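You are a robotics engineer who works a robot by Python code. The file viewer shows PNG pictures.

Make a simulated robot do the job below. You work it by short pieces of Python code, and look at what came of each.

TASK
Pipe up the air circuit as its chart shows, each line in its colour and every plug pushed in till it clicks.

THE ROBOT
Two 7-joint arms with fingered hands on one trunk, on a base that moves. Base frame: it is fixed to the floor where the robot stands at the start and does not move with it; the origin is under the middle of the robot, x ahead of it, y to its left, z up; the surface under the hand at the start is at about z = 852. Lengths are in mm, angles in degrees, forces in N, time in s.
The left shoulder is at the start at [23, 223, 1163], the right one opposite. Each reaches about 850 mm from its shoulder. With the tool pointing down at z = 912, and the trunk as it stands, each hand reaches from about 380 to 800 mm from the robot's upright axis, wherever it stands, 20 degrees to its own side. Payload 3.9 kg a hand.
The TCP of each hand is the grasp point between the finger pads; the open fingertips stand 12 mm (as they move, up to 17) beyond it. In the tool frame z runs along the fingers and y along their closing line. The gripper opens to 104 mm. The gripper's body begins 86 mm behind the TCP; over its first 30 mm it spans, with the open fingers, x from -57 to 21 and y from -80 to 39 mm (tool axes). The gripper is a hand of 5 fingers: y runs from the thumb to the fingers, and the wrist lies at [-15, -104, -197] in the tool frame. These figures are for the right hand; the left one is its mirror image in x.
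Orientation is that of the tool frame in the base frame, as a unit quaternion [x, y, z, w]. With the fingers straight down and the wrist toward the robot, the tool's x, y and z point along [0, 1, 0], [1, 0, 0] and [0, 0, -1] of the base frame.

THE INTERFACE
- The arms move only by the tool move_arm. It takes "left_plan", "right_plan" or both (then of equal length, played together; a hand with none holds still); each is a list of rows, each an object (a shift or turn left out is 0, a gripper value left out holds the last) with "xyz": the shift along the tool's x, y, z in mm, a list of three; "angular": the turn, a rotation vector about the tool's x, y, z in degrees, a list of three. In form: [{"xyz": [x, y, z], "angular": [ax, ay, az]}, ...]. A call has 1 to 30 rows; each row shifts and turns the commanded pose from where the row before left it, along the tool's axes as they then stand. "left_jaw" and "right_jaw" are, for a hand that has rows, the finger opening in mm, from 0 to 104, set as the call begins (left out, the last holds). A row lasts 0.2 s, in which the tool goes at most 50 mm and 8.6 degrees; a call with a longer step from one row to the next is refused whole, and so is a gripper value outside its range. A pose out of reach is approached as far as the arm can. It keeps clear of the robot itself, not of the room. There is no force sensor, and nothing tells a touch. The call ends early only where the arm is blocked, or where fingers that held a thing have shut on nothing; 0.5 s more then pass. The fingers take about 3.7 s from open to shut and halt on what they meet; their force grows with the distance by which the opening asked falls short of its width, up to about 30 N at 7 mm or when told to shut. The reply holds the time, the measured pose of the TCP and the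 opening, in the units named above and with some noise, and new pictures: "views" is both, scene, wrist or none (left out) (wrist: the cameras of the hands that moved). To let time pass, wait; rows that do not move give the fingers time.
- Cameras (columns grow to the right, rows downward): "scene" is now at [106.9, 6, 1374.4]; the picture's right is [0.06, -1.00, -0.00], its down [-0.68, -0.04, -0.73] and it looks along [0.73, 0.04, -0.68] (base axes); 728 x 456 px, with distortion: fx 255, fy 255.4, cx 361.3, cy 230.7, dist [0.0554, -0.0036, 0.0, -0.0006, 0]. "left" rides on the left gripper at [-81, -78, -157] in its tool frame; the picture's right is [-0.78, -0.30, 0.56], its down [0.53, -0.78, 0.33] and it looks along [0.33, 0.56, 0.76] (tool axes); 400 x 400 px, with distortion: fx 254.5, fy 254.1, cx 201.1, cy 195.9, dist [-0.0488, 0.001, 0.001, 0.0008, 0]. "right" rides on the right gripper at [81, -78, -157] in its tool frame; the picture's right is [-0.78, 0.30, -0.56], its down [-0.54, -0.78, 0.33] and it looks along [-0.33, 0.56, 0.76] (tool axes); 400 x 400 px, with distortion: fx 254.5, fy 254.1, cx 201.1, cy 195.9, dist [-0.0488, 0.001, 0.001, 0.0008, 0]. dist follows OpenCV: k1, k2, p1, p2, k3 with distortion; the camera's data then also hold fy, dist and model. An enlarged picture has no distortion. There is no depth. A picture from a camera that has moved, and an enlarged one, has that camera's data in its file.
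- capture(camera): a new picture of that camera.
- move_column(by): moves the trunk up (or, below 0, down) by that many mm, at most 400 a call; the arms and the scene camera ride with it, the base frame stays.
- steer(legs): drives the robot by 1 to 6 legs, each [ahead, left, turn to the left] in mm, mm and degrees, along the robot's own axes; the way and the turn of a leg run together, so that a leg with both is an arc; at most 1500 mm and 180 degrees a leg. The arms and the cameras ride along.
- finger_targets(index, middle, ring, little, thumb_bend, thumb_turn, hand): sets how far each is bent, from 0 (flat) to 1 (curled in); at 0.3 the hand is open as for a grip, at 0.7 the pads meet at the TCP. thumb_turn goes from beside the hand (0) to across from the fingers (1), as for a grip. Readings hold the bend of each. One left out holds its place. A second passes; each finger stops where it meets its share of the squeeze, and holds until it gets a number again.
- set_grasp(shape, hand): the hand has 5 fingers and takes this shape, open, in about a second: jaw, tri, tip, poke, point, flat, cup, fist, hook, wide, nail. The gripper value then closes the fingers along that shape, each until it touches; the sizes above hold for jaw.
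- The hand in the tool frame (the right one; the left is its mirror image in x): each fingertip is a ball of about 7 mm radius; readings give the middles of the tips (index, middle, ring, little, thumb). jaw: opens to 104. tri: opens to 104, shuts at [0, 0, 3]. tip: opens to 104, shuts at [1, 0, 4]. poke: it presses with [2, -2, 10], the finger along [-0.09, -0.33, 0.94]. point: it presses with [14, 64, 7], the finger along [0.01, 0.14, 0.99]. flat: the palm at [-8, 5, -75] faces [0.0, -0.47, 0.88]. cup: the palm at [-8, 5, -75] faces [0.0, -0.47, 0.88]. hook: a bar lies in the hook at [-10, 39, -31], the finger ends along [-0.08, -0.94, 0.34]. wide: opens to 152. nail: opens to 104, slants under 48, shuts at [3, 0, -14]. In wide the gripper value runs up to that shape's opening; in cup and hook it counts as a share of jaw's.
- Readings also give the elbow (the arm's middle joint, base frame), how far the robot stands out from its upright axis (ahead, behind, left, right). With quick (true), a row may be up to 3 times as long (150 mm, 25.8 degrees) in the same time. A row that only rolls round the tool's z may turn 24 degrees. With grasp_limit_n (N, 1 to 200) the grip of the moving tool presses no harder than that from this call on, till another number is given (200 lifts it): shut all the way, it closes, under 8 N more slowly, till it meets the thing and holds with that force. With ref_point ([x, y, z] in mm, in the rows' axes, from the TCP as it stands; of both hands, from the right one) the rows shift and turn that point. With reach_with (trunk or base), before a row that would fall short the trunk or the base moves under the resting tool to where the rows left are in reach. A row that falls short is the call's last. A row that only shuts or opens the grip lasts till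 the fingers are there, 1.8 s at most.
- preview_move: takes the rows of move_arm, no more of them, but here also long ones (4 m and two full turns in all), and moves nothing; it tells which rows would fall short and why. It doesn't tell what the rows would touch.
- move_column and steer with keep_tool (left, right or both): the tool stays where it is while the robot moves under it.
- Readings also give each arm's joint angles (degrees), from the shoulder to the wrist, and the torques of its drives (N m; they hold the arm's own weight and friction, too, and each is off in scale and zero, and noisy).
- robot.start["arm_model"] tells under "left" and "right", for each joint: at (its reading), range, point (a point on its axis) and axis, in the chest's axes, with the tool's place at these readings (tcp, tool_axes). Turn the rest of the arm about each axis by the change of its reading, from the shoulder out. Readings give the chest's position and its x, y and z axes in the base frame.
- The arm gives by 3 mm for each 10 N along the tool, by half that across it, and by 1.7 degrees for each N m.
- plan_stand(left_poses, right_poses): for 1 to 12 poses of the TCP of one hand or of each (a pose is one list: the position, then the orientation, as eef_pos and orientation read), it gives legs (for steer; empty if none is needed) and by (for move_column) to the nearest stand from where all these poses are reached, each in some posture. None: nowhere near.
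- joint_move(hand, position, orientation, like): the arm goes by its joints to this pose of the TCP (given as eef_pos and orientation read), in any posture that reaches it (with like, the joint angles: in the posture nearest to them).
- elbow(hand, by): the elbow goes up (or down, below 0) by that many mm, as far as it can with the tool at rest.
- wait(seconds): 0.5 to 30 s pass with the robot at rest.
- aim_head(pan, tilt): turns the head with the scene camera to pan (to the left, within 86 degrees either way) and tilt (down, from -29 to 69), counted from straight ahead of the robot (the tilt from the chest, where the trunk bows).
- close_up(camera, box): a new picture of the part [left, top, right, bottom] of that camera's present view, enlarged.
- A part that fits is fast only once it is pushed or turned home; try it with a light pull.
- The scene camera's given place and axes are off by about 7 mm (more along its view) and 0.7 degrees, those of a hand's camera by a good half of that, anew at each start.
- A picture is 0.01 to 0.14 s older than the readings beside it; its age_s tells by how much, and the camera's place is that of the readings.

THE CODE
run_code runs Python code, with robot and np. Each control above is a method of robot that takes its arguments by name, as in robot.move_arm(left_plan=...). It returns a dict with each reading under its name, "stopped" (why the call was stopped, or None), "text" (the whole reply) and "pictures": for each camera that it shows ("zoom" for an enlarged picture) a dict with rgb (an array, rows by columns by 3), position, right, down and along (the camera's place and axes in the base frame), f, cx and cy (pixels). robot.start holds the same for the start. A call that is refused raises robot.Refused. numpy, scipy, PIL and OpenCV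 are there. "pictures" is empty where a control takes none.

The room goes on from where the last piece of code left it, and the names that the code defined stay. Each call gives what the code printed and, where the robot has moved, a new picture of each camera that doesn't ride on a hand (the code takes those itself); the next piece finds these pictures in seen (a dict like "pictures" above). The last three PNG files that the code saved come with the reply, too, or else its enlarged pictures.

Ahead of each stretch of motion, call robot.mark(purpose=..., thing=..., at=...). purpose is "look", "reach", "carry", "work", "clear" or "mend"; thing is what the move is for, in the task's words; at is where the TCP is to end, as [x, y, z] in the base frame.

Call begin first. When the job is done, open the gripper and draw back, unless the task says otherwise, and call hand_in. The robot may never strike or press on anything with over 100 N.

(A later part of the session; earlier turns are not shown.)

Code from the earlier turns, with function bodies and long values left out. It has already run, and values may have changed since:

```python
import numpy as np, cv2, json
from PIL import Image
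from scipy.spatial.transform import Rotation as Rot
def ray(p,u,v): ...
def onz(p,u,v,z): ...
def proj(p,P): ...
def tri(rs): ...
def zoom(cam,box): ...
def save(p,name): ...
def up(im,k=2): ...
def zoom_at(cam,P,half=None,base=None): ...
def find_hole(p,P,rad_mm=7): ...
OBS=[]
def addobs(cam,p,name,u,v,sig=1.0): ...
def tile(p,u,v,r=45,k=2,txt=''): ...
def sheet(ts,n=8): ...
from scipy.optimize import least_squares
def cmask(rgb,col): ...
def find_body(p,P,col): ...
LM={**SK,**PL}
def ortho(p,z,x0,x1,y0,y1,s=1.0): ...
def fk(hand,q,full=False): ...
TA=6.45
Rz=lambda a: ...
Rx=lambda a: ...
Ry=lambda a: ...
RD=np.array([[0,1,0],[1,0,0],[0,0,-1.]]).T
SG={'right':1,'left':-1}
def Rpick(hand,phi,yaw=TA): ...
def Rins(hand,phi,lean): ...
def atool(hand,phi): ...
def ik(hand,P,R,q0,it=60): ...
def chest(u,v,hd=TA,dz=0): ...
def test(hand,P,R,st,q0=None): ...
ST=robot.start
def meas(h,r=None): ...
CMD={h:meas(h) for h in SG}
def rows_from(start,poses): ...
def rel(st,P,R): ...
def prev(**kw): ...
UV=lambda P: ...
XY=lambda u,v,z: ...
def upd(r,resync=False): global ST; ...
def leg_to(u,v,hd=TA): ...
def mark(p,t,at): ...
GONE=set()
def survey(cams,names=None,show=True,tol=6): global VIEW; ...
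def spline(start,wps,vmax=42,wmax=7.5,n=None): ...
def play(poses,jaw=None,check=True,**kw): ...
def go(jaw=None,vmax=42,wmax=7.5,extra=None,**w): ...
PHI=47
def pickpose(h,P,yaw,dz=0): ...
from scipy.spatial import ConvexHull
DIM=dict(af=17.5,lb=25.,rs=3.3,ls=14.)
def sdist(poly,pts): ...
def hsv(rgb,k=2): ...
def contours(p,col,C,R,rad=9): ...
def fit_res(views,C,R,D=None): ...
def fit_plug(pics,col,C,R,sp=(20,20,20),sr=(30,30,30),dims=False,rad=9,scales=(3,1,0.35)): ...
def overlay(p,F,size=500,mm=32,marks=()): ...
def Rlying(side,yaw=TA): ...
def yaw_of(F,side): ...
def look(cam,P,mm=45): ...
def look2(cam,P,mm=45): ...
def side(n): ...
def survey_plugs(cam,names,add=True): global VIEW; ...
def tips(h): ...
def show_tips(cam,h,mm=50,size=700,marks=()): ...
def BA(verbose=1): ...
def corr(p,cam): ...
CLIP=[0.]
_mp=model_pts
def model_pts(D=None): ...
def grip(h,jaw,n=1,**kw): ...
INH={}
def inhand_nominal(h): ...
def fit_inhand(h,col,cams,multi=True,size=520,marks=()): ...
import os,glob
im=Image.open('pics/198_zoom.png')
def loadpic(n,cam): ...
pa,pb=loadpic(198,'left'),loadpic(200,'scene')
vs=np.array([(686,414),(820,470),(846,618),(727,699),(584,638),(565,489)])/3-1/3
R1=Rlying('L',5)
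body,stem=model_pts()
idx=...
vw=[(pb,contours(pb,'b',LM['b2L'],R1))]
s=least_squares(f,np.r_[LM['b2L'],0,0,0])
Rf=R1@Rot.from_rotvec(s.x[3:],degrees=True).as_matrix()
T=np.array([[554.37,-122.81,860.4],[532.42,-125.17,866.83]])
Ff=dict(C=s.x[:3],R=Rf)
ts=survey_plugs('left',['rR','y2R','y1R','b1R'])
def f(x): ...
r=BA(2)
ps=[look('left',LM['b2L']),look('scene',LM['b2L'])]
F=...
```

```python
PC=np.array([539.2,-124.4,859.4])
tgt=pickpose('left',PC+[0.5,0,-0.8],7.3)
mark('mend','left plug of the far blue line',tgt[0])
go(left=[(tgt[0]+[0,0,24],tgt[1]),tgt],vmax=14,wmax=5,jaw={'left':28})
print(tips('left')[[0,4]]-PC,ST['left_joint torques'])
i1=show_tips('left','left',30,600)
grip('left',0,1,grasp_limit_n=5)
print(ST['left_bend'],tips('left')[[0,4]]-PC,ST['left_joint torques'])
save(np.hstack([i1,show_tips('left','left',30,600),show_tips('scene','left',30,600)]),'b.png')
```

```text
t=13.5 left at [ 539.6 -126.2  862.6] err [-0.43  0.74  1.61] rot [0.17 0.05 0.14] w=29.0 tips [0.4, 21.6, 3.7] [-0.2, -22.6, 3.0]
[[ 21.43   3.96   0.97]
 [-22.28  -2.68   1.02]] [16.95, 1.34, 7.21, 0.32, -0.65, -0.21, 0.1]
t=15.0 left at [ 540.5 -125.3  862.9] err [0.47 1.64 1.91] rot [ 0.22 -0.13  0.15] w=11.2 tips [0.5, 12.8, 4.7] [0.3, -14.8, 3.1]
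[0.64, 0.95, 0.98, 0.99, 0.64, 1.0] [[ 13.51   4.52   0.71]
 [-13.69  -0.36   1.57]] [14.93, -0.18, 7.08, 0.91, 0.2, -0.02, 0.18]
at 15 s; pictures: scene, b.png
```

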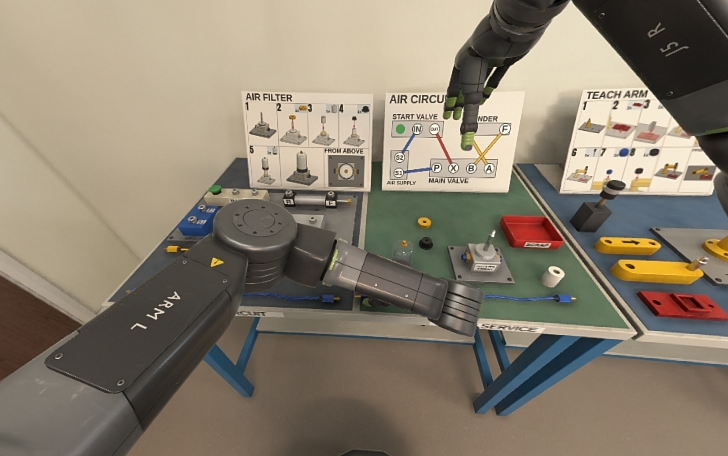

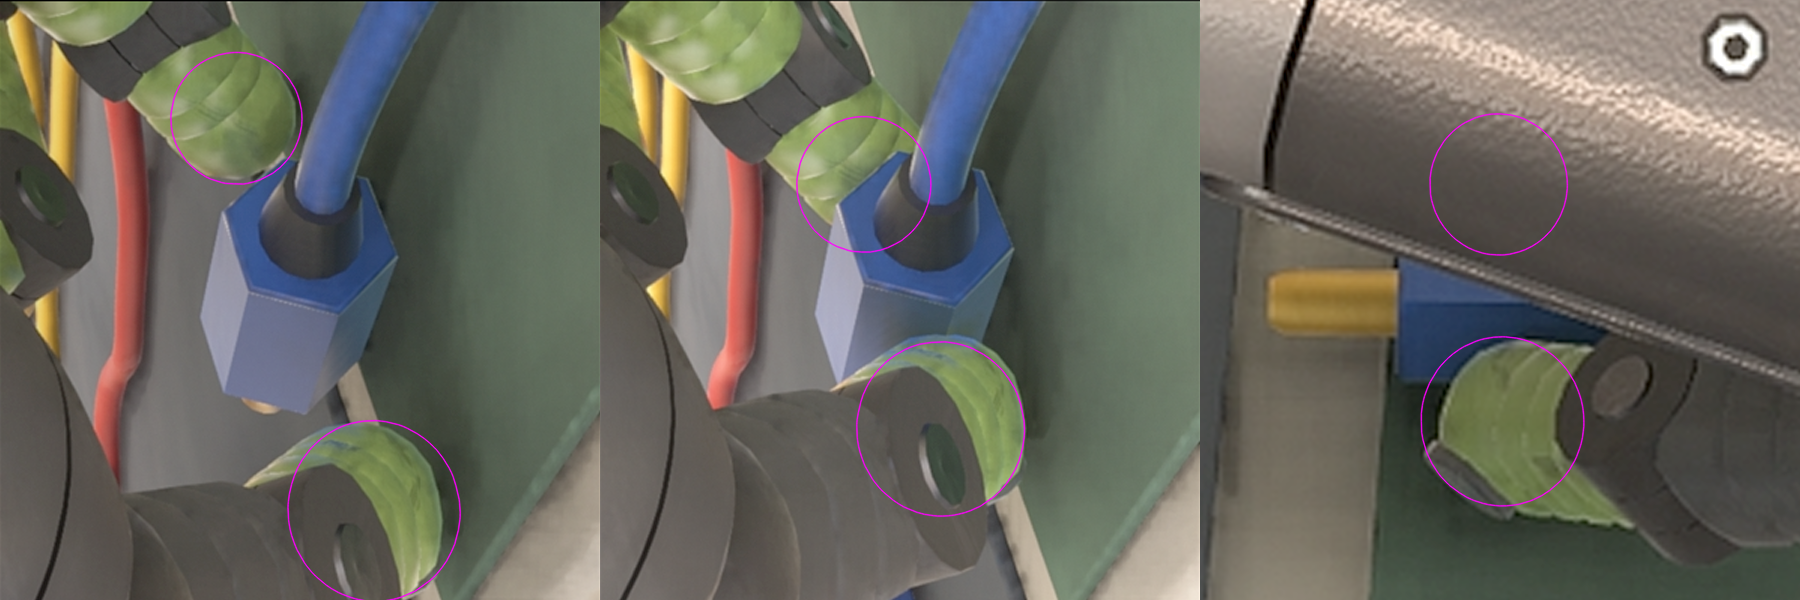

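```python
P0,R0_=CMD['left']
mark('carry','blue line',P0+[0,0,32])
go(left=[(P0+[0,0,32],R0_)],vmax=8)
try:
    F=fit_inhand('left','b',['left','scene']);save(F['im'],'a.png')
except Exception as e: print(e)
save(np.hstack([show_tips('left','left',30,600),show_tips('scene','left',60,600)]),'b.png')
```

```text
t=16.7 left at [ 538.9 -127.9  892.9] err [-1.13 -0.96 -0.09] rot [0.01 0.19 0.21] w=9.5 tips [-1.1, 12.3, 4.9] [0.3, -16.0, 2.9]
left ['left', 'scene'] c [-0.44 -2.35  3.08] axis [0.69 0.03 0.72] phi 46.1 skew 1.5 inl 0.44 489 tip [ 533.63 -100.82  890.89]
at 17 s; pictures: scene, a.png, b.png
```

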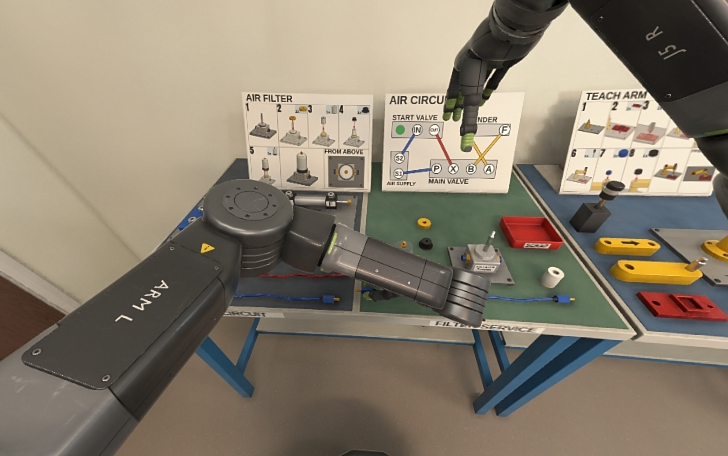

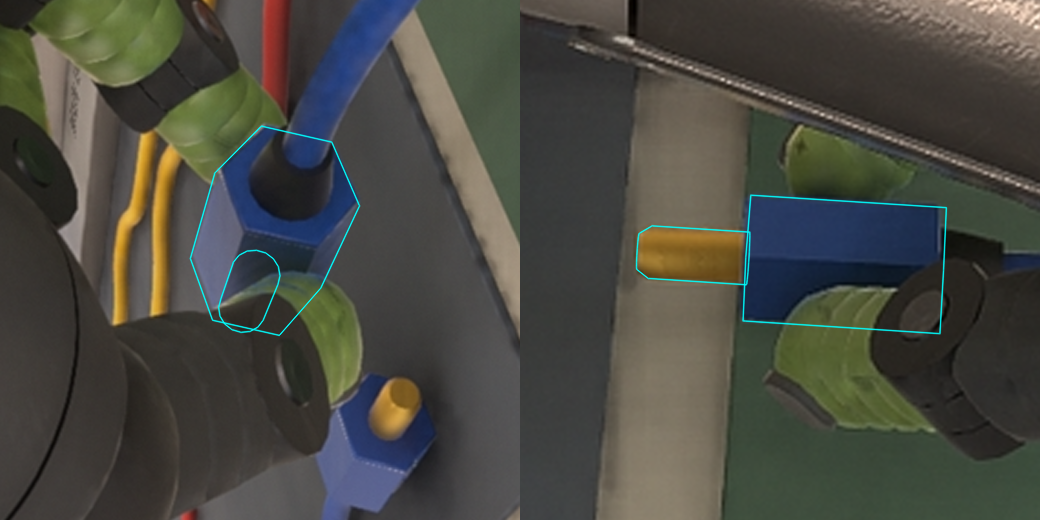

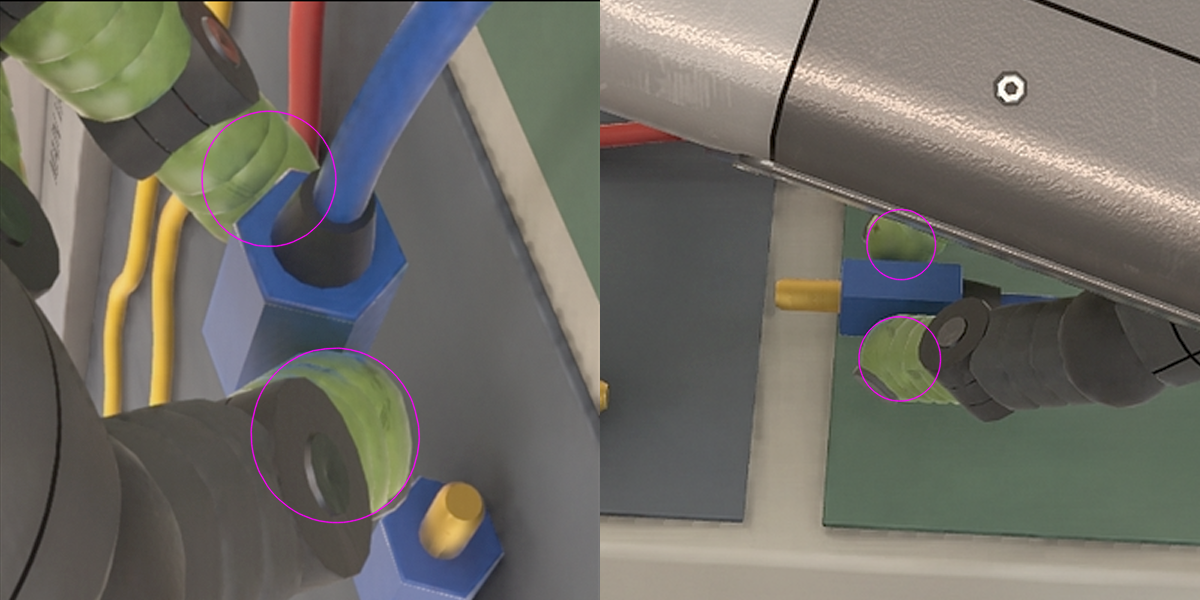

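```python
INH['left']=F['inh']
e=(XY(520,-125,925),Rins('left',PHI,5))
mark('carry','blue line',e[0])
go(left=[e],vmax=25,wmax=7)
try:
    F=fit_inhand('left','b',['left','scene'],False);save(F['im'],'a.png')
except Exception as e: print(e)
save(zoom('scene',[290,170,590,358]),'b.png')
```

```text
STOPPED stopped in row 11 (left hand): the held thing left the tool; the commanded pose is now the measured one
time: 19.1
left_eef_pos: [534.2, -81.6, 915.4]
left_orientation: [0.633, 0.758, -0.094, 0.123]
left_gripper_width: 0.2
left_shape: tip
left_bend: [0.68, 0.93, 0.95, 0.96, 0.7, 1.0]
left_fingertips: [[-1.4, 4.3, 4.6], [8.9, -4.0, -48.3], [24.9, -7.4, -56.3], [34.8, -8.2, -61.8], [0.1, -7.3, 4.6]]
left_joint angles: [83.0, 41.6, -93.0, 126.7, 39.0, -73.1, 102.6]
left_joint torques: [16.38, 2.14, 9.37, 2.01, -1.14, 0.12, 0.08]
left_elbow: [338.2, 265.5, 1120.6]
right_eef_pos: [648.1, -247.0, 1202.1]
right_orientation: [0.665, 0.746, -0.002, 0.001]
right_gripper_width: 103.9
right_shape: jaw
right_bend: [0.3, 0.3, 0.3, 0.3, 0.3, 0.97]
right_fingertips: [[6.4, 57.9, 3.6], [-10.8, 58.8, 4.1], [-28.4, 58.7, 0.4], [-43.7, 57.4, -18.7], [-0.5, -58.8, 1.9]]
right_joint angles: [102.6, 27.2, -59.6, 90.4, -114.6, 105.9, -126.8]
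right_joint torques: [15.64, -0.17, 5.58, -0.61, -0.68, -0.49, 0.01]
right_elbow: [463.2, -507.2, 1226.0]
left joints allow a turn about the tool's z of: [50.0, -90.0]
trunk travel left (down, up): [-281.0, 111.0]
robot x, y, heading: [110.1, -188.8, 6.5]
stands out: [605.0, 378.0, 491.0, 435.0]
chest position: [94.9, -190.8, 1166.7]
chest axes: [[0.9925, 0.1131, -0.0471], [-0.1132, 0.9936, -0.0009], [0.0467, 0.0062, 0.9989]]
head pan, tilt: [3.2, 40.4]
stopped in row 11 (left hand): the held thing left the tool; the commanded pose is now the measured one
t=19.1 left at [534.2 -81.6 915.4] err [0. 0. 0.] rot [0. 0. 0.] w=0.2 tips [-1.4, 4.3, 4.6] [0.1, -7.3, 4.6]
left ['left', 'scene'] c [-4.21 -5.53  5.82] axis [ 0.6  -0.07  0.8 ] phi 53.3 skew -4.2 inl 0.55 29 tip [526.85 -80.44 886.89]
at 19 s; pictures: scene, a.png, b.png
```

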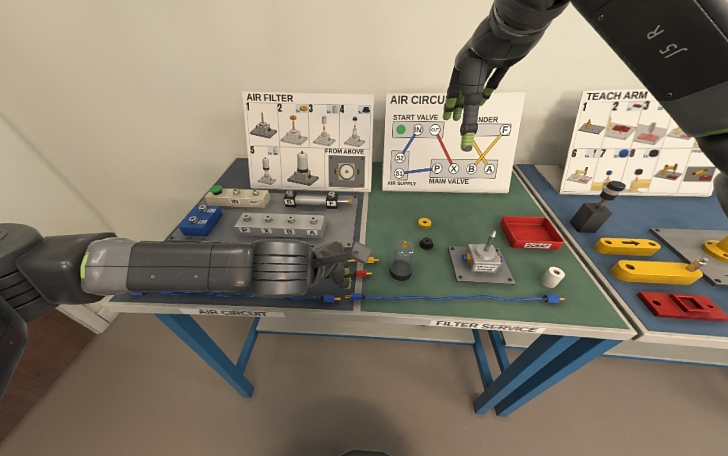

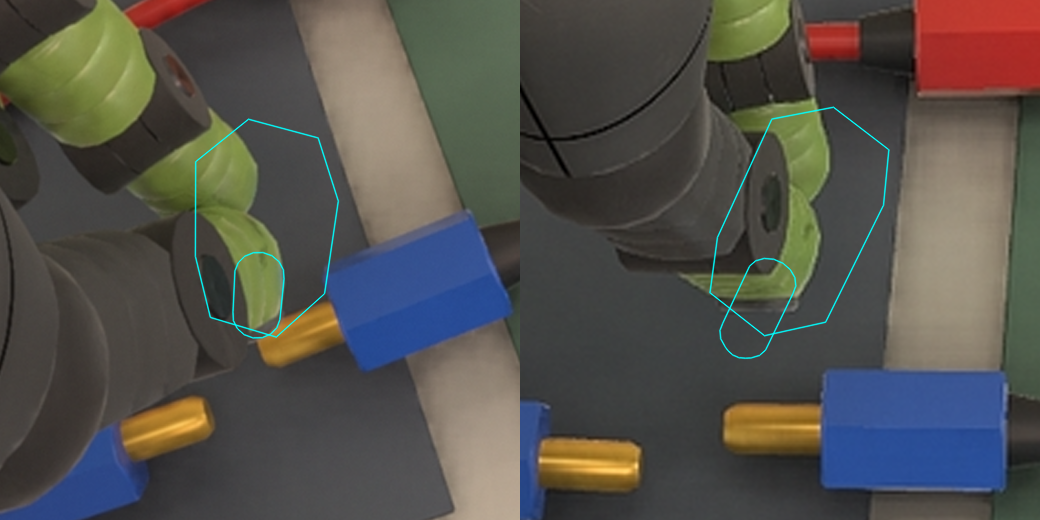

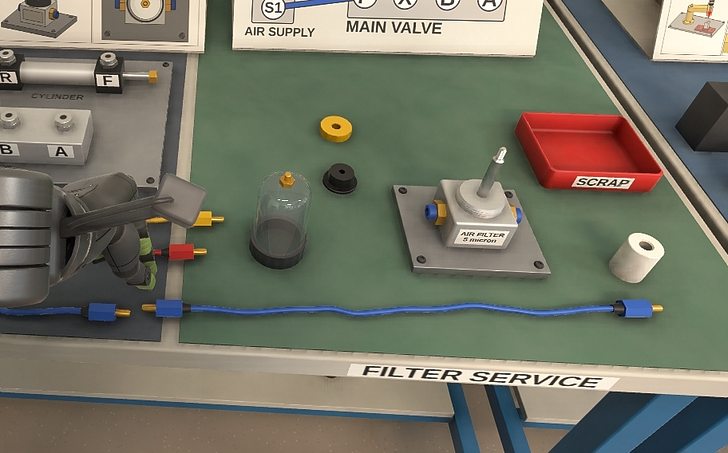

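```python
fs=sorted(glob.glob('pics/*_left.json'))
for f_ in fs[-12:]: print(f_,json.load(open(f_))['position'])
def loadfull(f_,cam):
    j=json.load(open(f_));p={k:(np.array(v,float) if isinstance(v,list) else v) for k,v in j.items()};p['rgb']=np.array(Image.open(f_[:-4]+'png').convert('RGB'));return corr(p,cam)
A_,B_=loadfull(fs[-4],'left'),loadfull(fs[-2],'left')
save(np.hstack([up(A_),up(B_)]),'a.png')
save(np.hstack([up(robot.capture(camera=c)['pictures'][c]) for c in('left','right')]),'b.png')
```

```text
pics/209_left.json [483.5, -259.9, 992.1]
pics/213_left.json [483.5, -259.9, 992.1]
pics/215_left.json [483.5, -259.9, 992.1]
pics/217_left.json [483.5, -259.9, 992.1]
pics/219_left.json [483.5, -259.9, 992.1]
pics/221_left.json [483.5, -259.9, 992.1]
pics/225_left.json [483.5, -259.9, 992.1]
pics/231_left.json [485.6, -304.5, 910.3]
pics/234_left.json [486.2, -304.6, 909.3]
pics/241_left.json [484.6, -304.0, 940.9]
pics/245_left.json [484.6, -304.0, 940.9]
pics/252_left.json [459.8, -123.8, 1089.9]
at 19 s; pictures: a.png, b.png
```

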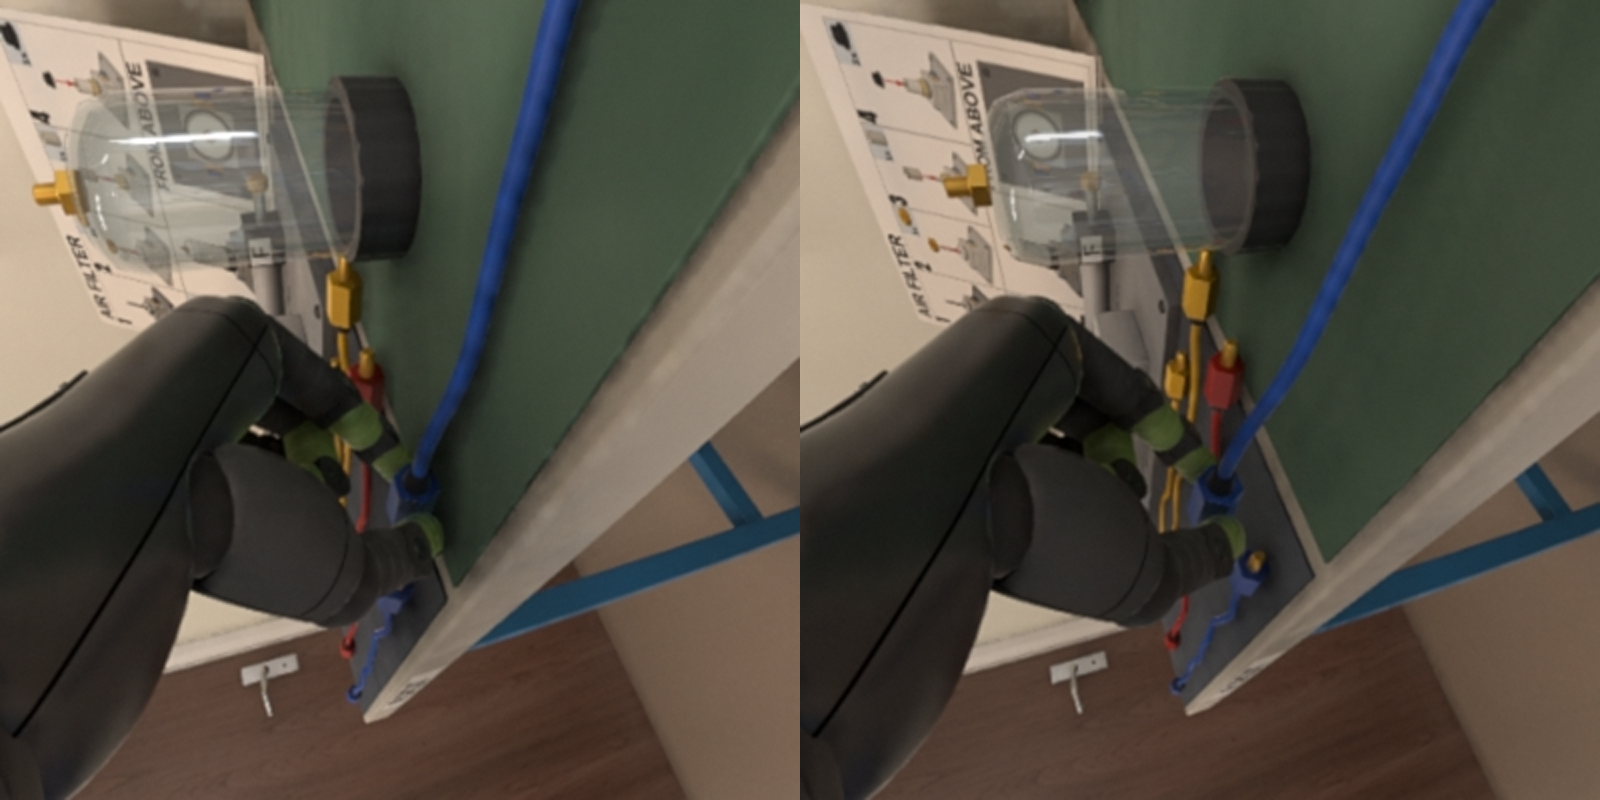

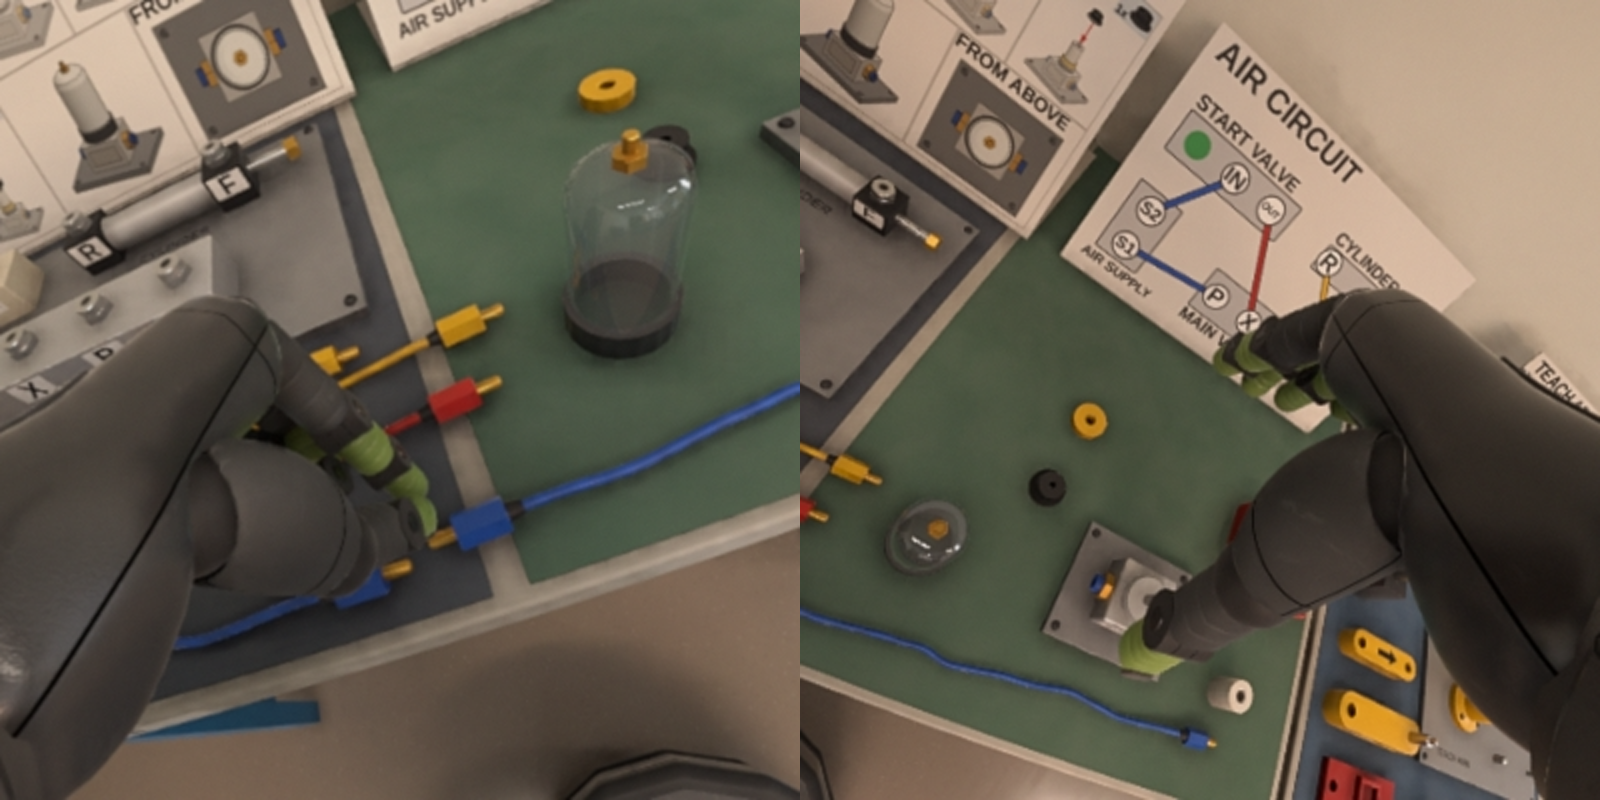

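```python
from scipy.ndimage import map_coordinates
def model_edges(p,C,R):
    cam=R.T@(p['position']-C);D=DIM;rc=D['af']/np.sqrt(3);hl=D['lb']/2
    an=np.radians(np.arange(6)*60+30);V=np.stack([rc*np.cos(an),rc*np.sin(an)],1)
    vis=[cam[:2]@[np.cos(a),np.sin(a)]>D['af']/2 for a in np.radians(np.arange(6)*60+60)]
    vr,vf=cam[2]<-hl,cam[2]>hl;E=[]
    for i in range(6):
        j=(i+1)%6
        if vis[i] or vr: E.append(([*V[i],-hl],[*V[j],-hl],'b'))
        if vis[i] or vf: E.append(([*V[i],hl],[*V[j],hl],'b'))
        if vis[i] or vis[i-1]: E.append(([*V[i],-hl],[*V[i],hl],'b'))
    w=cam[:2]/np.linalg.norm(cam[:2]);t=np.array([-w[1],w[0]]);e=hl+D['ls']
    for sg in(1,-1):
        E.append(([*(sg*t*D['rs']),hl],[*(sg*t*D['rs']),e-1.5],'s'))
    P=[];T=[]
    for a,b,k in E:
        a,b=np.array(a),np.array(b);L=np.linalg.norm(b-a)
        for s in np.arange(1,L-0.7,0.9): P.append(a+(b-a)*s/L);T.append((b-a)/L)
    st=_mp()[1];q=proj(p,st@R.T+C);hv=ConvexHull(q).vertices
    for i,j in zip(hv,np.roll(hv,-1)):
        if i>=16 and j>=16: P.append((st[i]+st[j])/2);T.append((st[j]-st[i])/np.linalg.norm(st[j]-st[i]))
    P=np.array(P);T=np.array(T);d=cam-P;d/=np.linalg.norm(d,axis=1)[:,None]
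    Q=P[:,None]+d[:,None]*np.arange(1,70,1.)[None,:,None];rr=np.linalg.norm(Q[...,:2],axis=2);z=Q[...,2]
    nn=np.stack([np.cos(np.radians(np.arange(6)*60)),np.sin(np.radians(np.arange(6)*60))],0)
    occ=(((Q[...,:2]@nn).max(2)<D['af']/2-0.05)&(abs(z)<hl-.05))|((z<-hl)&(z>-hl-8)&(rr<5.3))|((z<-hl)&(z>-hl-30)&(rr<3.5))|((z>hl)&(z<e-1.6)&(rr<D['rs']-.1))
    ok=~occ.any(1)
    for a,b,r in p.get('occ',[]):
        a,b=R.T@(a-C),R.T@(b-C);s=np.clip((Q-a)@(b-a)/((b-a)@(b-a)),0,1)
        ok&=~(np.linalg.norm(Q-a-s[...,None]*(b-a),axis=2)<r).any(1)
    return P[ok],T[ok]
def edge_fit(pics,C,R,sp=(5,5,5),sr=(15,15,30),rng=(2.5,1.8,1.2,0.8,0.6,0.6),shift=0.7):
    x=np.zeros(6+2*len(pics));un=lambda x:(C+x[:3],R@Rot.from_rotvec(x[3:6],degrees=True).as_matrix())
    for p in pics:
        if 'lab' not in p: p['lab']=cv2.GaussianBlur(np.sqrt(p['rgb'].astype(np.float32)*255),(0,0),0.8)
    for rg in rng:
        C1,R1=un(x);M=[];score=0;tot=0
        for p in pics:
            P,T=model_edges(p,C1,R1);s=p['f']/((C1-p['position'])@p['along'])
            if len(P)==0: continue
            q=proj(p,P@R1.T+C1);t=proj(p,(P+T*.1)@R1.T+C1)-q;t/=np.linalg.norm(t,axis=1)[:,None];n=np.stack([-t[:,1],t[:,0]],1)
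            k=len(M);q=q+x[6+2*k:8+2*k]*s
            w=max(rg*s,2.0);o=np.arange(-w,w+.01,.25);g=0
            for dt in(-1,0,1):
                S=q[:,None]+n[:,None]*o[None,:,None]+t[:,None]*dt
                g=g+np.stack([map_coordinates(p['lab'][...,c],[S[...,1]+n[:,1:]*.7,S[...,0]+n[:,:1]*.7],order=1,mode='nearest')-map_coordinates(p['lab'][...,c],[S[...,1]-n[:,1:]*.7,S[...,0]-n[:,:1]*.7],order=1,mode='nearest') for c in range(3)],2)/3
            g=np.linalg.norm(g,axis=2);i=(g*np.exp(-.5*(o/w)**2*.6)).argmax(1);gm=g[np.arange(len(i)),i];ok=(gm>5)&(i>0)&(i<len(o)-1)
            M.append((p,s,P[ok],n[ok],(q+n*o[i][:,None])[ok]));tot+=len(P)
        sc=max(rg/3,0.18)
        def f(x,raw=False):
            C1,R1=un(x);r=np.concatenate([((proj(p,P@R1.T+C1)+x[6+2*k:8+2*k]*s-m)*n).sum(1)/s for k,(p,s,P,n,m) in enumerate(M) if len(P)])
            if raw: return r
            r=r/sc;return np.concatenate([r/np.sqrt(1+r*r),x[:3]/sp,x[3:6]/sr,x[6:8]/0.02,x[8:]/shift])
        sol=least_squares(f,x,max_nfev=15);x=sol.x
    r=f(x,True);C1,R1=un(x)
    return dict(C=C1,R=R1,inl=float((abs(r)<.25).sum()/tot),n=tot,cost=-float((abs(r)<.25).sum()/tot),shift=x[8:],sd=np.sqrt(np.diag(np.linalg.inv(sol.jac.T@sol.jac)))[:6])
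def occluders():
    out=[]
    for h in SG:
        P,R=meas(h);T=np.array(ST[h+'_fingertips'])
        out+=[(P+R@T[0],P+R@(T[0]+[0,10,-30]),7.5),(P+R@T[4],P+R@(T[4]+[0,-16,-28]),8.8),(P+R@(T[4]+[0,-8,-15]),P+R@(T[4]+[0,-25,-45]),12)]
    return out
def fit_inhand(h,col,cams,multi=True,size=520,marks=(),keep=True):
    P,R=meas(h);c0,r0=inhand_nominal(h);c,r=INH.get(h) or (c0,r0)
    C=P+R@c;ps=[look(cam,C,34) for cam in cams];ps=[p for p in ps if p]
    for p in ps: p['occ']=occluders()
    Fs=[edge_fit(ps,P+R@cc,R@r@Rz(roll),sp=(2,2,2)) for cc in([c,c0] if multi and h in INH else [c]) for roll in((0,20,-20) if multi else (0,))]
    F=min(Fs,key=lambda f:f['cost']);c,r=R.T@(F['C']-P),R.T@F['R'];T=(np.array(ST[h+'_fingertips'])[[0,4]]-c)@r
    print(h,cams,'c',c,'phi',np.degrees(np.arctan2(r[2,2],-SG[h]*r[0,2])).round(1),'skew',np.degrees(np.arcsin(r[1,2])).round(1),'inl',round(F['inl'],2),F['n'],'shift',F['shift'],'\n   tips in plug frame',T[0],T[1],'angles',np.degrees(np.arctan2(T[:,0],abs(T[:,1]))).round(0),'stem tip',F['C']+F['R'][:,2]*25.6,'axis',F['R'][:,2])
    F['inh']=(c,r);F['im']=np.hstack([overlay(p,F,size,mm=26,marks=list(marks)) for p in ps]);F['ps']=ps
    if keep: INH[h]=(c,r)
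    return F
INH.clear()
ps=[look('left',np.array([534,-102,859.4])),look('scene',np.array([534,-102,859.4]))]
F=fit_plug(ps,'b',np.array([534,-102,859.4]),Rlying('L',7),sr=(10,.3,.3));print(F['C'],yaw_of(F,'L'),F['inl'])
F=edge_fit(ps,F['C'],F['R']);print(F,yaw_of(F,'L'));PC=F['C'];YAW=yaw_of(F,'L')
im=[overlay(p,F) for p in ps]
pp=[loadpic(242,'left'),loadpic(244,'scene')]
F2=edge_fit(pp,np.array([536.3,-126.2,890.5]),Rlying('L',6));print(F2)
Ph=np.array([538.9,-127.9,892.9]);T=np.array([[-1.1,12.3,4.9],[0.3,-16.0,2.9]])@Rpick('left',47,7.4).T+Ph;print((T-F2['C'])@F2['R'])
save(sheet(im+[overlay(p,F2) for p in pp],2),'a.png')
print(robot.capture(camera='left').keys())
```

```text
[534.95 -99.98 859.5 ] 8.895664792129077 0.6802218114602587
{'C': array([ 534.32, -100.11,  861.49]), 'R': array([[-0.  ,  0.99, -0.16],
       [ 0.01,  0.16,  0.99],
       [ 1.  ,  0.  , -0.01]]), 'inl': 0.8969072164948454, 'n': 388, 'cost': -0.8969072164948454, 'shift': array([1.  , 0.66]), 'sd': array([0.13, 0.05, 0.38, 0.15, 0.3 , 0.19])} 8.930825086271053
{'C': array([ 537.25, -125.16,  889.66]), 'R': array([[-0.05,  0.99, -0.13],
       [-0.03,  0.13,  0.99],
       [ 1.  ,  0.05,  0.03]]), 'inl': 0.7026143790849673, 'n': 306, 'cost': -0.7026143790849673, 'shift': array([0.5 , 0.21]), 'sd': array([0.12, 0.48, 0.12, 0.17, 0.18, 0.27])}
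[[ -1.64  13.52  -0.11]
 [  2.28 -14.61  -0.58]]
dict_keys(['stopped', 'text', 'taken', 'pictures'])
at 19 s; pictures: a.png
```

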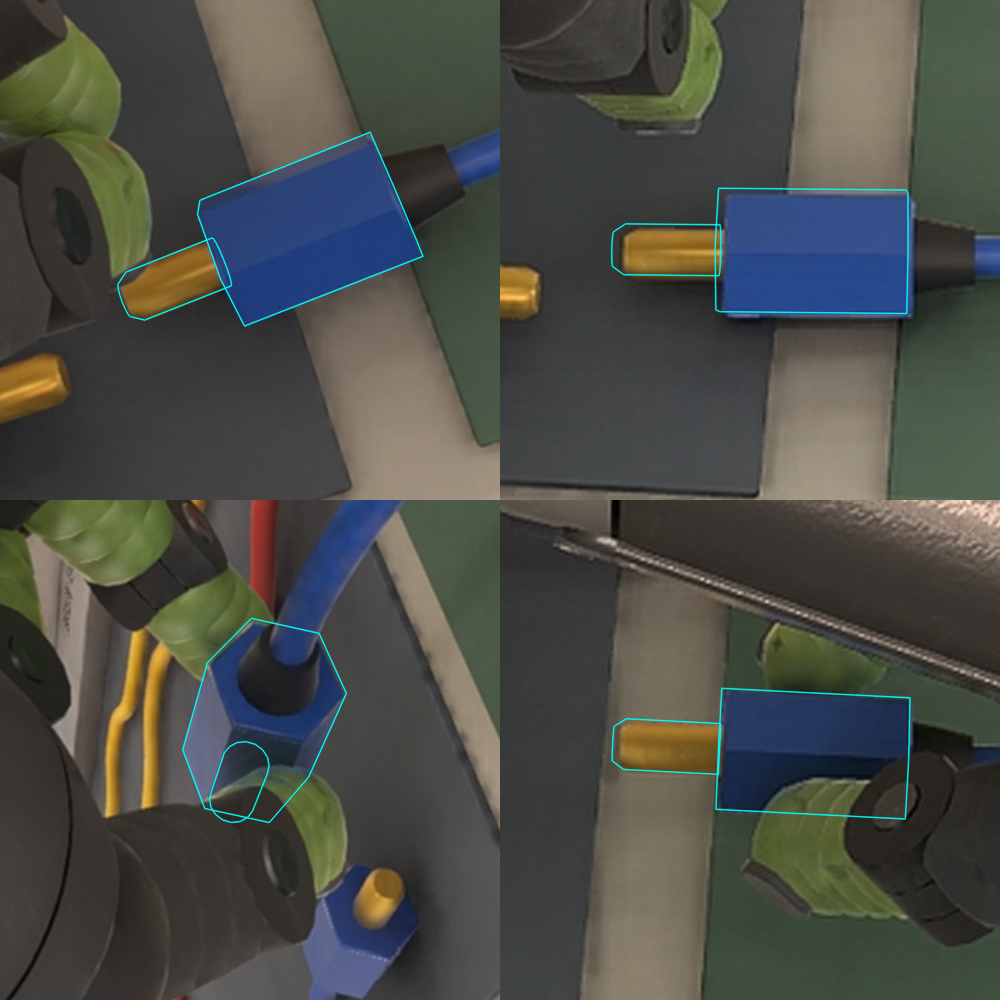

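```python
PC=np.array([535.0,-100.0,859.4]);YAW=8.9
tgt=pickpose('left',PC+[0.3,-1.0,-1.3],YAW)
mark('mend','left plug of the far blue line',tgt[0])
go(left=[(tgt[0]+[0,0,24],tgt[1]),tgt],vmax=14,wmax=7.5,jaw={'left':26})
print(tips('left')[[0,4]]-PC)
grip('left',0,1,grasp_limit_n=5)
print(ST['left_bend'],tips('left')[[0,4]]-PC)
INH.clear();F=fit_inhand('left','b',['left']);ims=[F['im']]
mark('carry','blue line',tgt[0]+[0,0,8])
go(left=[(tgt[0]+[0,0,8],tgt[1])],vmax=8)
F=fit_inhand('left','b',['left'],False);ims+=[F['im']]
save(np.hstack(ims),'a.png')
```

```text
t=22.1 left at [ 535.4 -104.7  862. ] err [-0.3  -1.17  1.51] rot [0.14 0.35 0.09] w=24.5 tips [0.0, 19.9, 3.1] [0.2, -20.8, 3.2]
[[ 19.69   0.65   0.38]
 [-20.54  -5.5    0.69]]
t=23.4 left at [ 535.4 -104.6  862.2] err [-0.3  -1.07  1.71] rot [0.14 0.35 0.09] w=11.7 tips [0.6, 14.0, 4.2] [-0.4, -12.3, 2.3]
[0.63, 0.96, 0.98, 0.99, 0.65, 1.0] [[ 13.67   1.03   0.31]
 [-11.98  -5.13   1.01]]
left ['left'] c [ 1.72 -0.61  4.02] phi 44.0 skew -8.5 inl 0.95 79 shift [] 
   tips in plug frame [-1.22 14.32 -2.84] [  0.03 -11.97  -0.95] angles [-5.  0.] stem tip [526.45 -76.26 862.17] axis [-0.3   0.95  0.06]
t=24.7 left at [ 534.8 -105.8  869. ] err [-0.9  -2.27  0.51] rot [0.15 0.2  0.03] w=11.6 tips [0.6, 14.0, 4.2] [0.4, -14.1, 3.0]
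left ['left'] c [0.93 0.   4.3 ] phi 43.8 skew -6.9 inl 0.86 99 shift [] 
   tips in plug frame [-0.59 13.85 -1.99] [  1.03 -14.13   0.43] angles [-2.  4.] stem tip [527.22 -77.48 868.27] axis [-0.27  0.96  0.06]
at 25 s; pictures: scene, a.png
```

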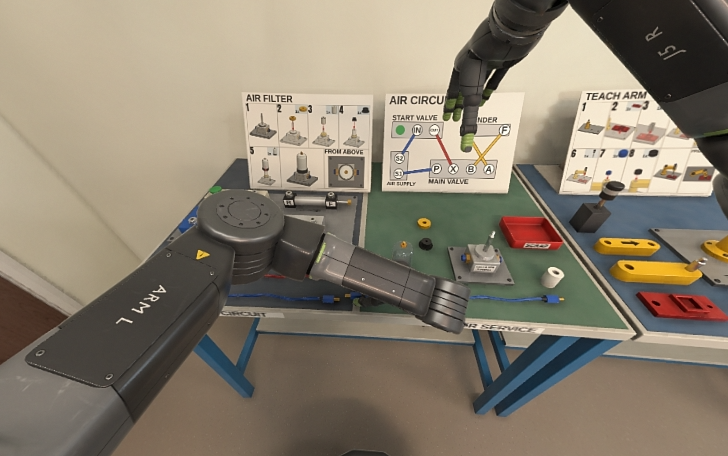

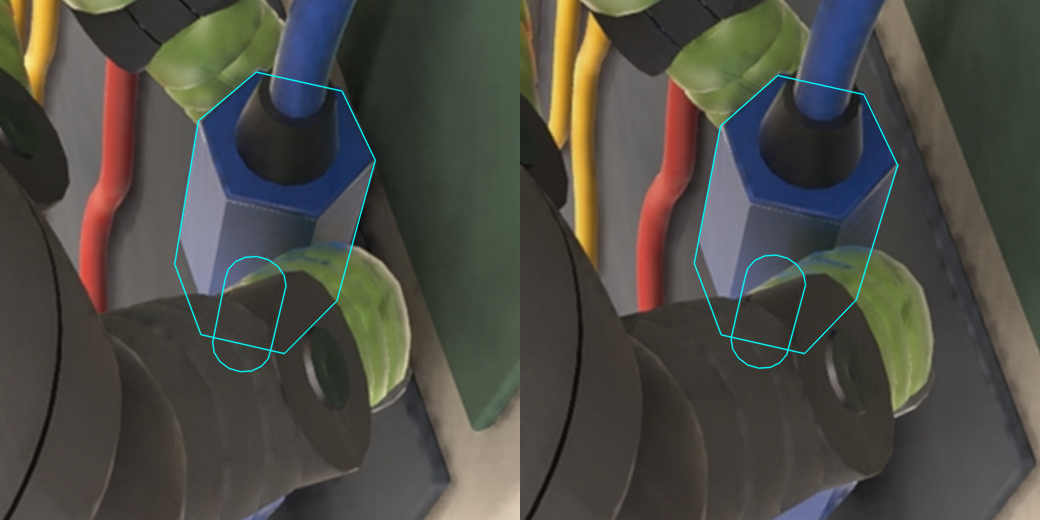

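```python
ims=[F['im']]
play({'left':[(CMD['left'][0]+[0,0,k],CMD['left'][1]) for k in(1,2,3,4)]},{'left':0},grasp_limit_n=12)
F=fit_inhand('left','b',['left'],True);ims+=[F['im']]
print(ST['left_bend'])
save(np.hstack(ims+[show_tips('left','left',30,520)]),'a.png')
```

```text
t=25.8 left at [ 535.3 -104.7  871.9] err [-0.4  -1.17 -0.59] rot [ 0.22  0.2  -0.16] w=11.1 tips [-0.9, 12.9, 3.9] [-0.2, -12.9, 3.1]
left ['left'] c [ 0.17 -0.16 -0.29] phi 43.8 skew -5.0 inl 0.53 99 shift [] 
   tips in plug frame [-4.73 12.88  0.99] [ -1.78 -12.68   3.17] angles [-20.  -8.] stem tip [529.1  -79.99 873.75] axis [-0.24  0.97  0.06]
[0.65, 1.0, 1.0, 1.0, 0.67, 1.0]
at 26 s; pictures: scene, a.png
```

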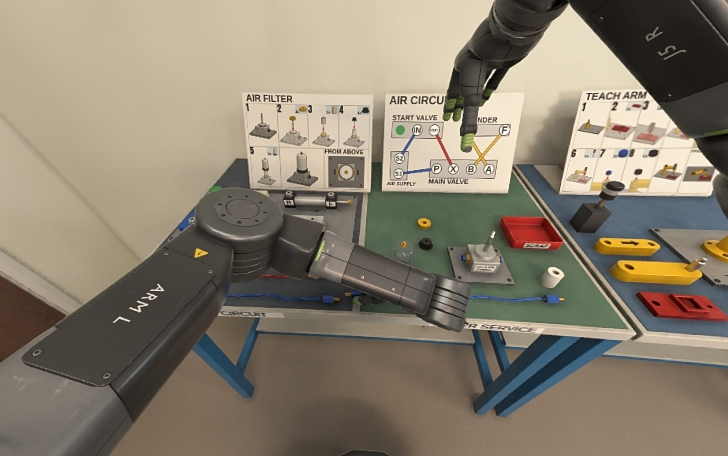

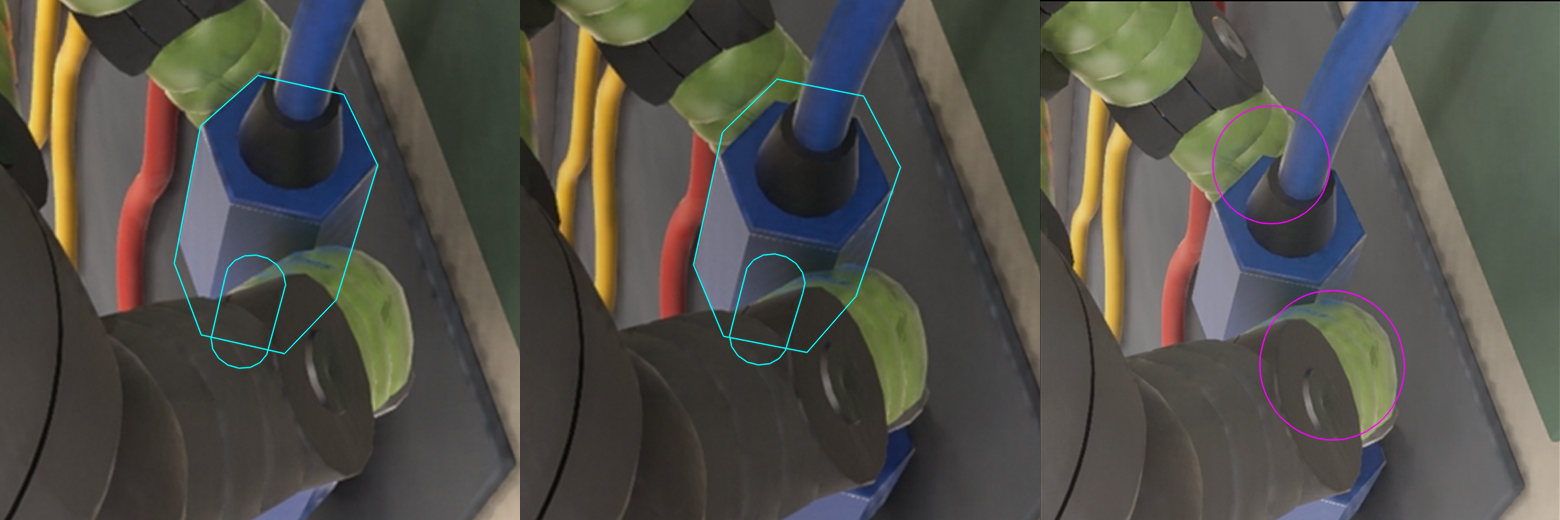

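```python
def coarse(p,C,R,rolls=(0,),rng=5,tilts=((0,0),)):
    s=p['f']/((C-p['position'])@p['along']);g=cv2.GaussianBlur(np.sqrt(p['rgb'].astype(np.float32)*255),(0,0),max(1,0.35*s))
    gx,gy=cv2.Sobel(g,-1,1,0)/8*s,cv2.Sobel(g,-1,0,1)/8*s;H,W=g.shape[:2];best=(-1,)
    o=np.arange(-rng,rng+.01,0.4);O=np.stack(np.meshgrid(o,o),-1).reshape(-1,2)
    for roll in rolls:
      for tx,ty in tilts:
        R1=R@Rx(tx)@Ry(ty)@Rz(roll);P,T=model_edges(p,C,R1)
        if len(P)<5: continue
        q=proj(p,P@R1.T+C);t=proj(p,(P+T*.1)@R1.T+C)-q;t/=np.linalg.norm(t,axis=1)[:,None]
        S=np.round(q[None]+O[:,None]*s).astype(int);u,v=S[...,0].clip(0,W-1),S[...,1].clip(0,H-1)
        a=np.linalg.norm(-gx[v,u]*t[None,:,1:]+gy[v,u]*t[None,:,:1],axis=2);b=np.linalg.norm(gx[v,u]*t[None,:,:1]+gy[v,u]*t[None,:,1:],axis=2)
        sc=np.tanh(np.maximum(a-b,0)/25).mean(1);i=sc.argmax()
        if sc[i]>best[0]: best=(sc[i],C+p['right']*O[i,0]+p['down']*O[i,1],R1)
    return best
def fit_inhand(h,col,cams,multi=True,size=520,marks=(),keep=True):
    P,R=meas(h);c0,r0=inhand_nominal(h);c,r=INH.get(h) or (c0,r0)
    C=P+R@c;ps=[look(cam,C,34) for cam in cams];ps=[p for p in ps if p]
    for p in ps: p['occ']=occluders()
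    if len(ps)==1:
        d=C-ps[0]['position'];d/=np.linalg.norm(d);C=C+d*((R@(c0-c))@d)
    b=coarse(ps[0],C,R@r,(0,10,-10,20,-20,30) if multi else (0,),tilts=[(i,j) for i in(0,-8,8) for j in(0,-8,8)] if multi else((0,0),))
    F=edge_fit(ps,b[1],b[2],sp=(1,1,1) if len(ps)==1 else (3,3,3))
    c,r=R.T@(F['C']-P),R.T@F['R'];T=(np.array(ST[h+'_fingertips'])[[0,4]]-c)@r
    print(h,cams,'c',c,'phi',np.degrees(np.arctan2(r[2,2],-SG[h]*r[0,2])).round(1),'skew',np.degrees(np.arcsin(r[1,2])).round(1),'inl',round(F['inl'],2),F['n'],'shift',F['shift'],'\n   tips in plug frame',T[0],T[1],'angles',np.degrees(np.arctan2(T[:,0],abs(T[:,1]))).round(0),'stem tip',F['C']+F['R'][:,2]*25.6,'axis',F['R'][:,2])
    F['inh']=(c,r);F['im']=np.hstack([overlay(p,F,size,mm=26,marks=list(marks)) for p in ps]);F['ps']=ps
    if keep: INH[h]=(c,r)
    return F
F=fit_inhand('left','b',['left']);ims=[F['im']]
e=(XY(520,-150,888),Rz(TA+1)@Rx(20)@RD)
mark('carry','blue line',e[0])
go(left=[e],vmax=20,wmax=7)
F=fit_inhand('left','b',['left','scene']);ims+=[F['im']]
save(np.hstack(ims),'a.png')
```

```text
left ['left'] c [ 3.06 -0.51  2.52] phi 43.8 skew -5.1 inl 0.89 85 shift [] 
   tips in plug frame [-4.65 12.9  -3.09] [ -1.81 -12.67  -0.84] angles [-20.  -8.] stem tip [528.07 -76.08 873.97] axis [-0.24  0.97  0.06]
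t=27.8 left at [532.  -91.5 887.6] err [-1.56 -0.86 -0.4 ] rot [-0.01  0.24  0.09] w=11.1 tips [-0.9, 12.9, 3.9] [-0.2, -12.9, 3.1]
left ['left', 'scene'] c [ 0.61 -0.1   0.97] phi 45.3 skew -0.7 inl 0.72 206 shift [-0.07 -0.6 ] 
   tips in plug frame [-4.09 12.74  0.87] [ -1.12 -12.91   1.09] angles [-18.  -5.] stem tip [528.41 -67.72 875.97] axis [-0.13  0.89 -0.43]
at 28 s; pictures: scene, a.png
```

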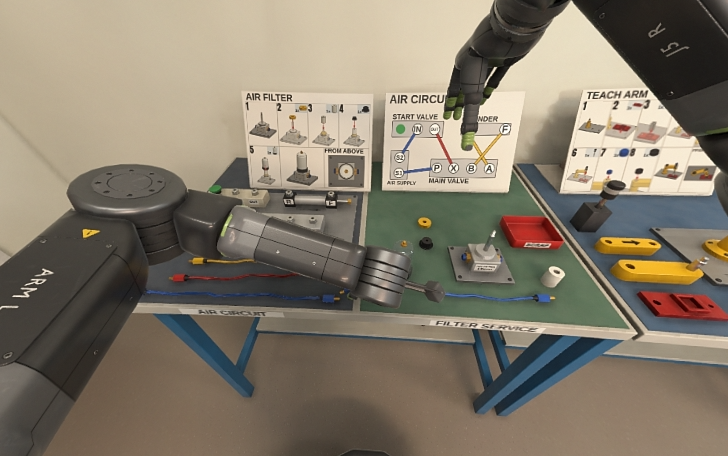

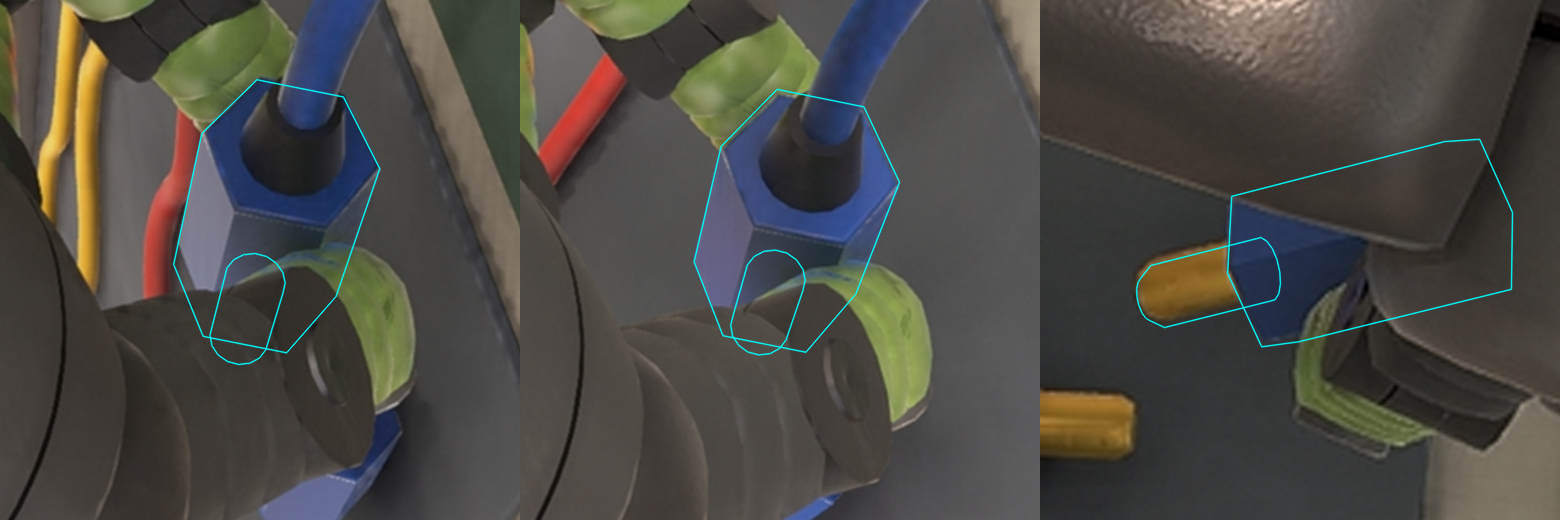

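```python
ims=[F['im'][:,:520]]
e=(XY(520,-112,905),Rins('left',PHI,3))
mark('carry','blue line',e[0])
go(left=[e],vmax=20,wmax=7)
F=fit_inhand('left','b',['left','scene']);ims+=[F['im']]
save(np.hstack(ims),'a.png')
save(zoom('scene',[290,170,590,358]),'b.png')
```

```text
t=31.4 left at [528.8 -55.1 903.7] err [-0.49 -2.22 -1.3 ] rot [-0.14  0.27  0.12] w=11.1 tips [-0.9, 12.9, 3.9] [-0.2, -12.9, 3.1]
left ['left', 'scene'] c [ 1.69  0.47 -0.09] phi 44.3 skew -0.6 inl 0.54 185 shift [-0.52 -0.93] 
   tips in plug frame [-5.49 12.1   0.8 ] [ -2.7  -13.57   1.02] angles [-24. -11.] stem tip [528.45 -52.67 877.04] axis [-0.02  0.04 -1.  ]
at 32 s; pictures: scene, a.png, b.png
```

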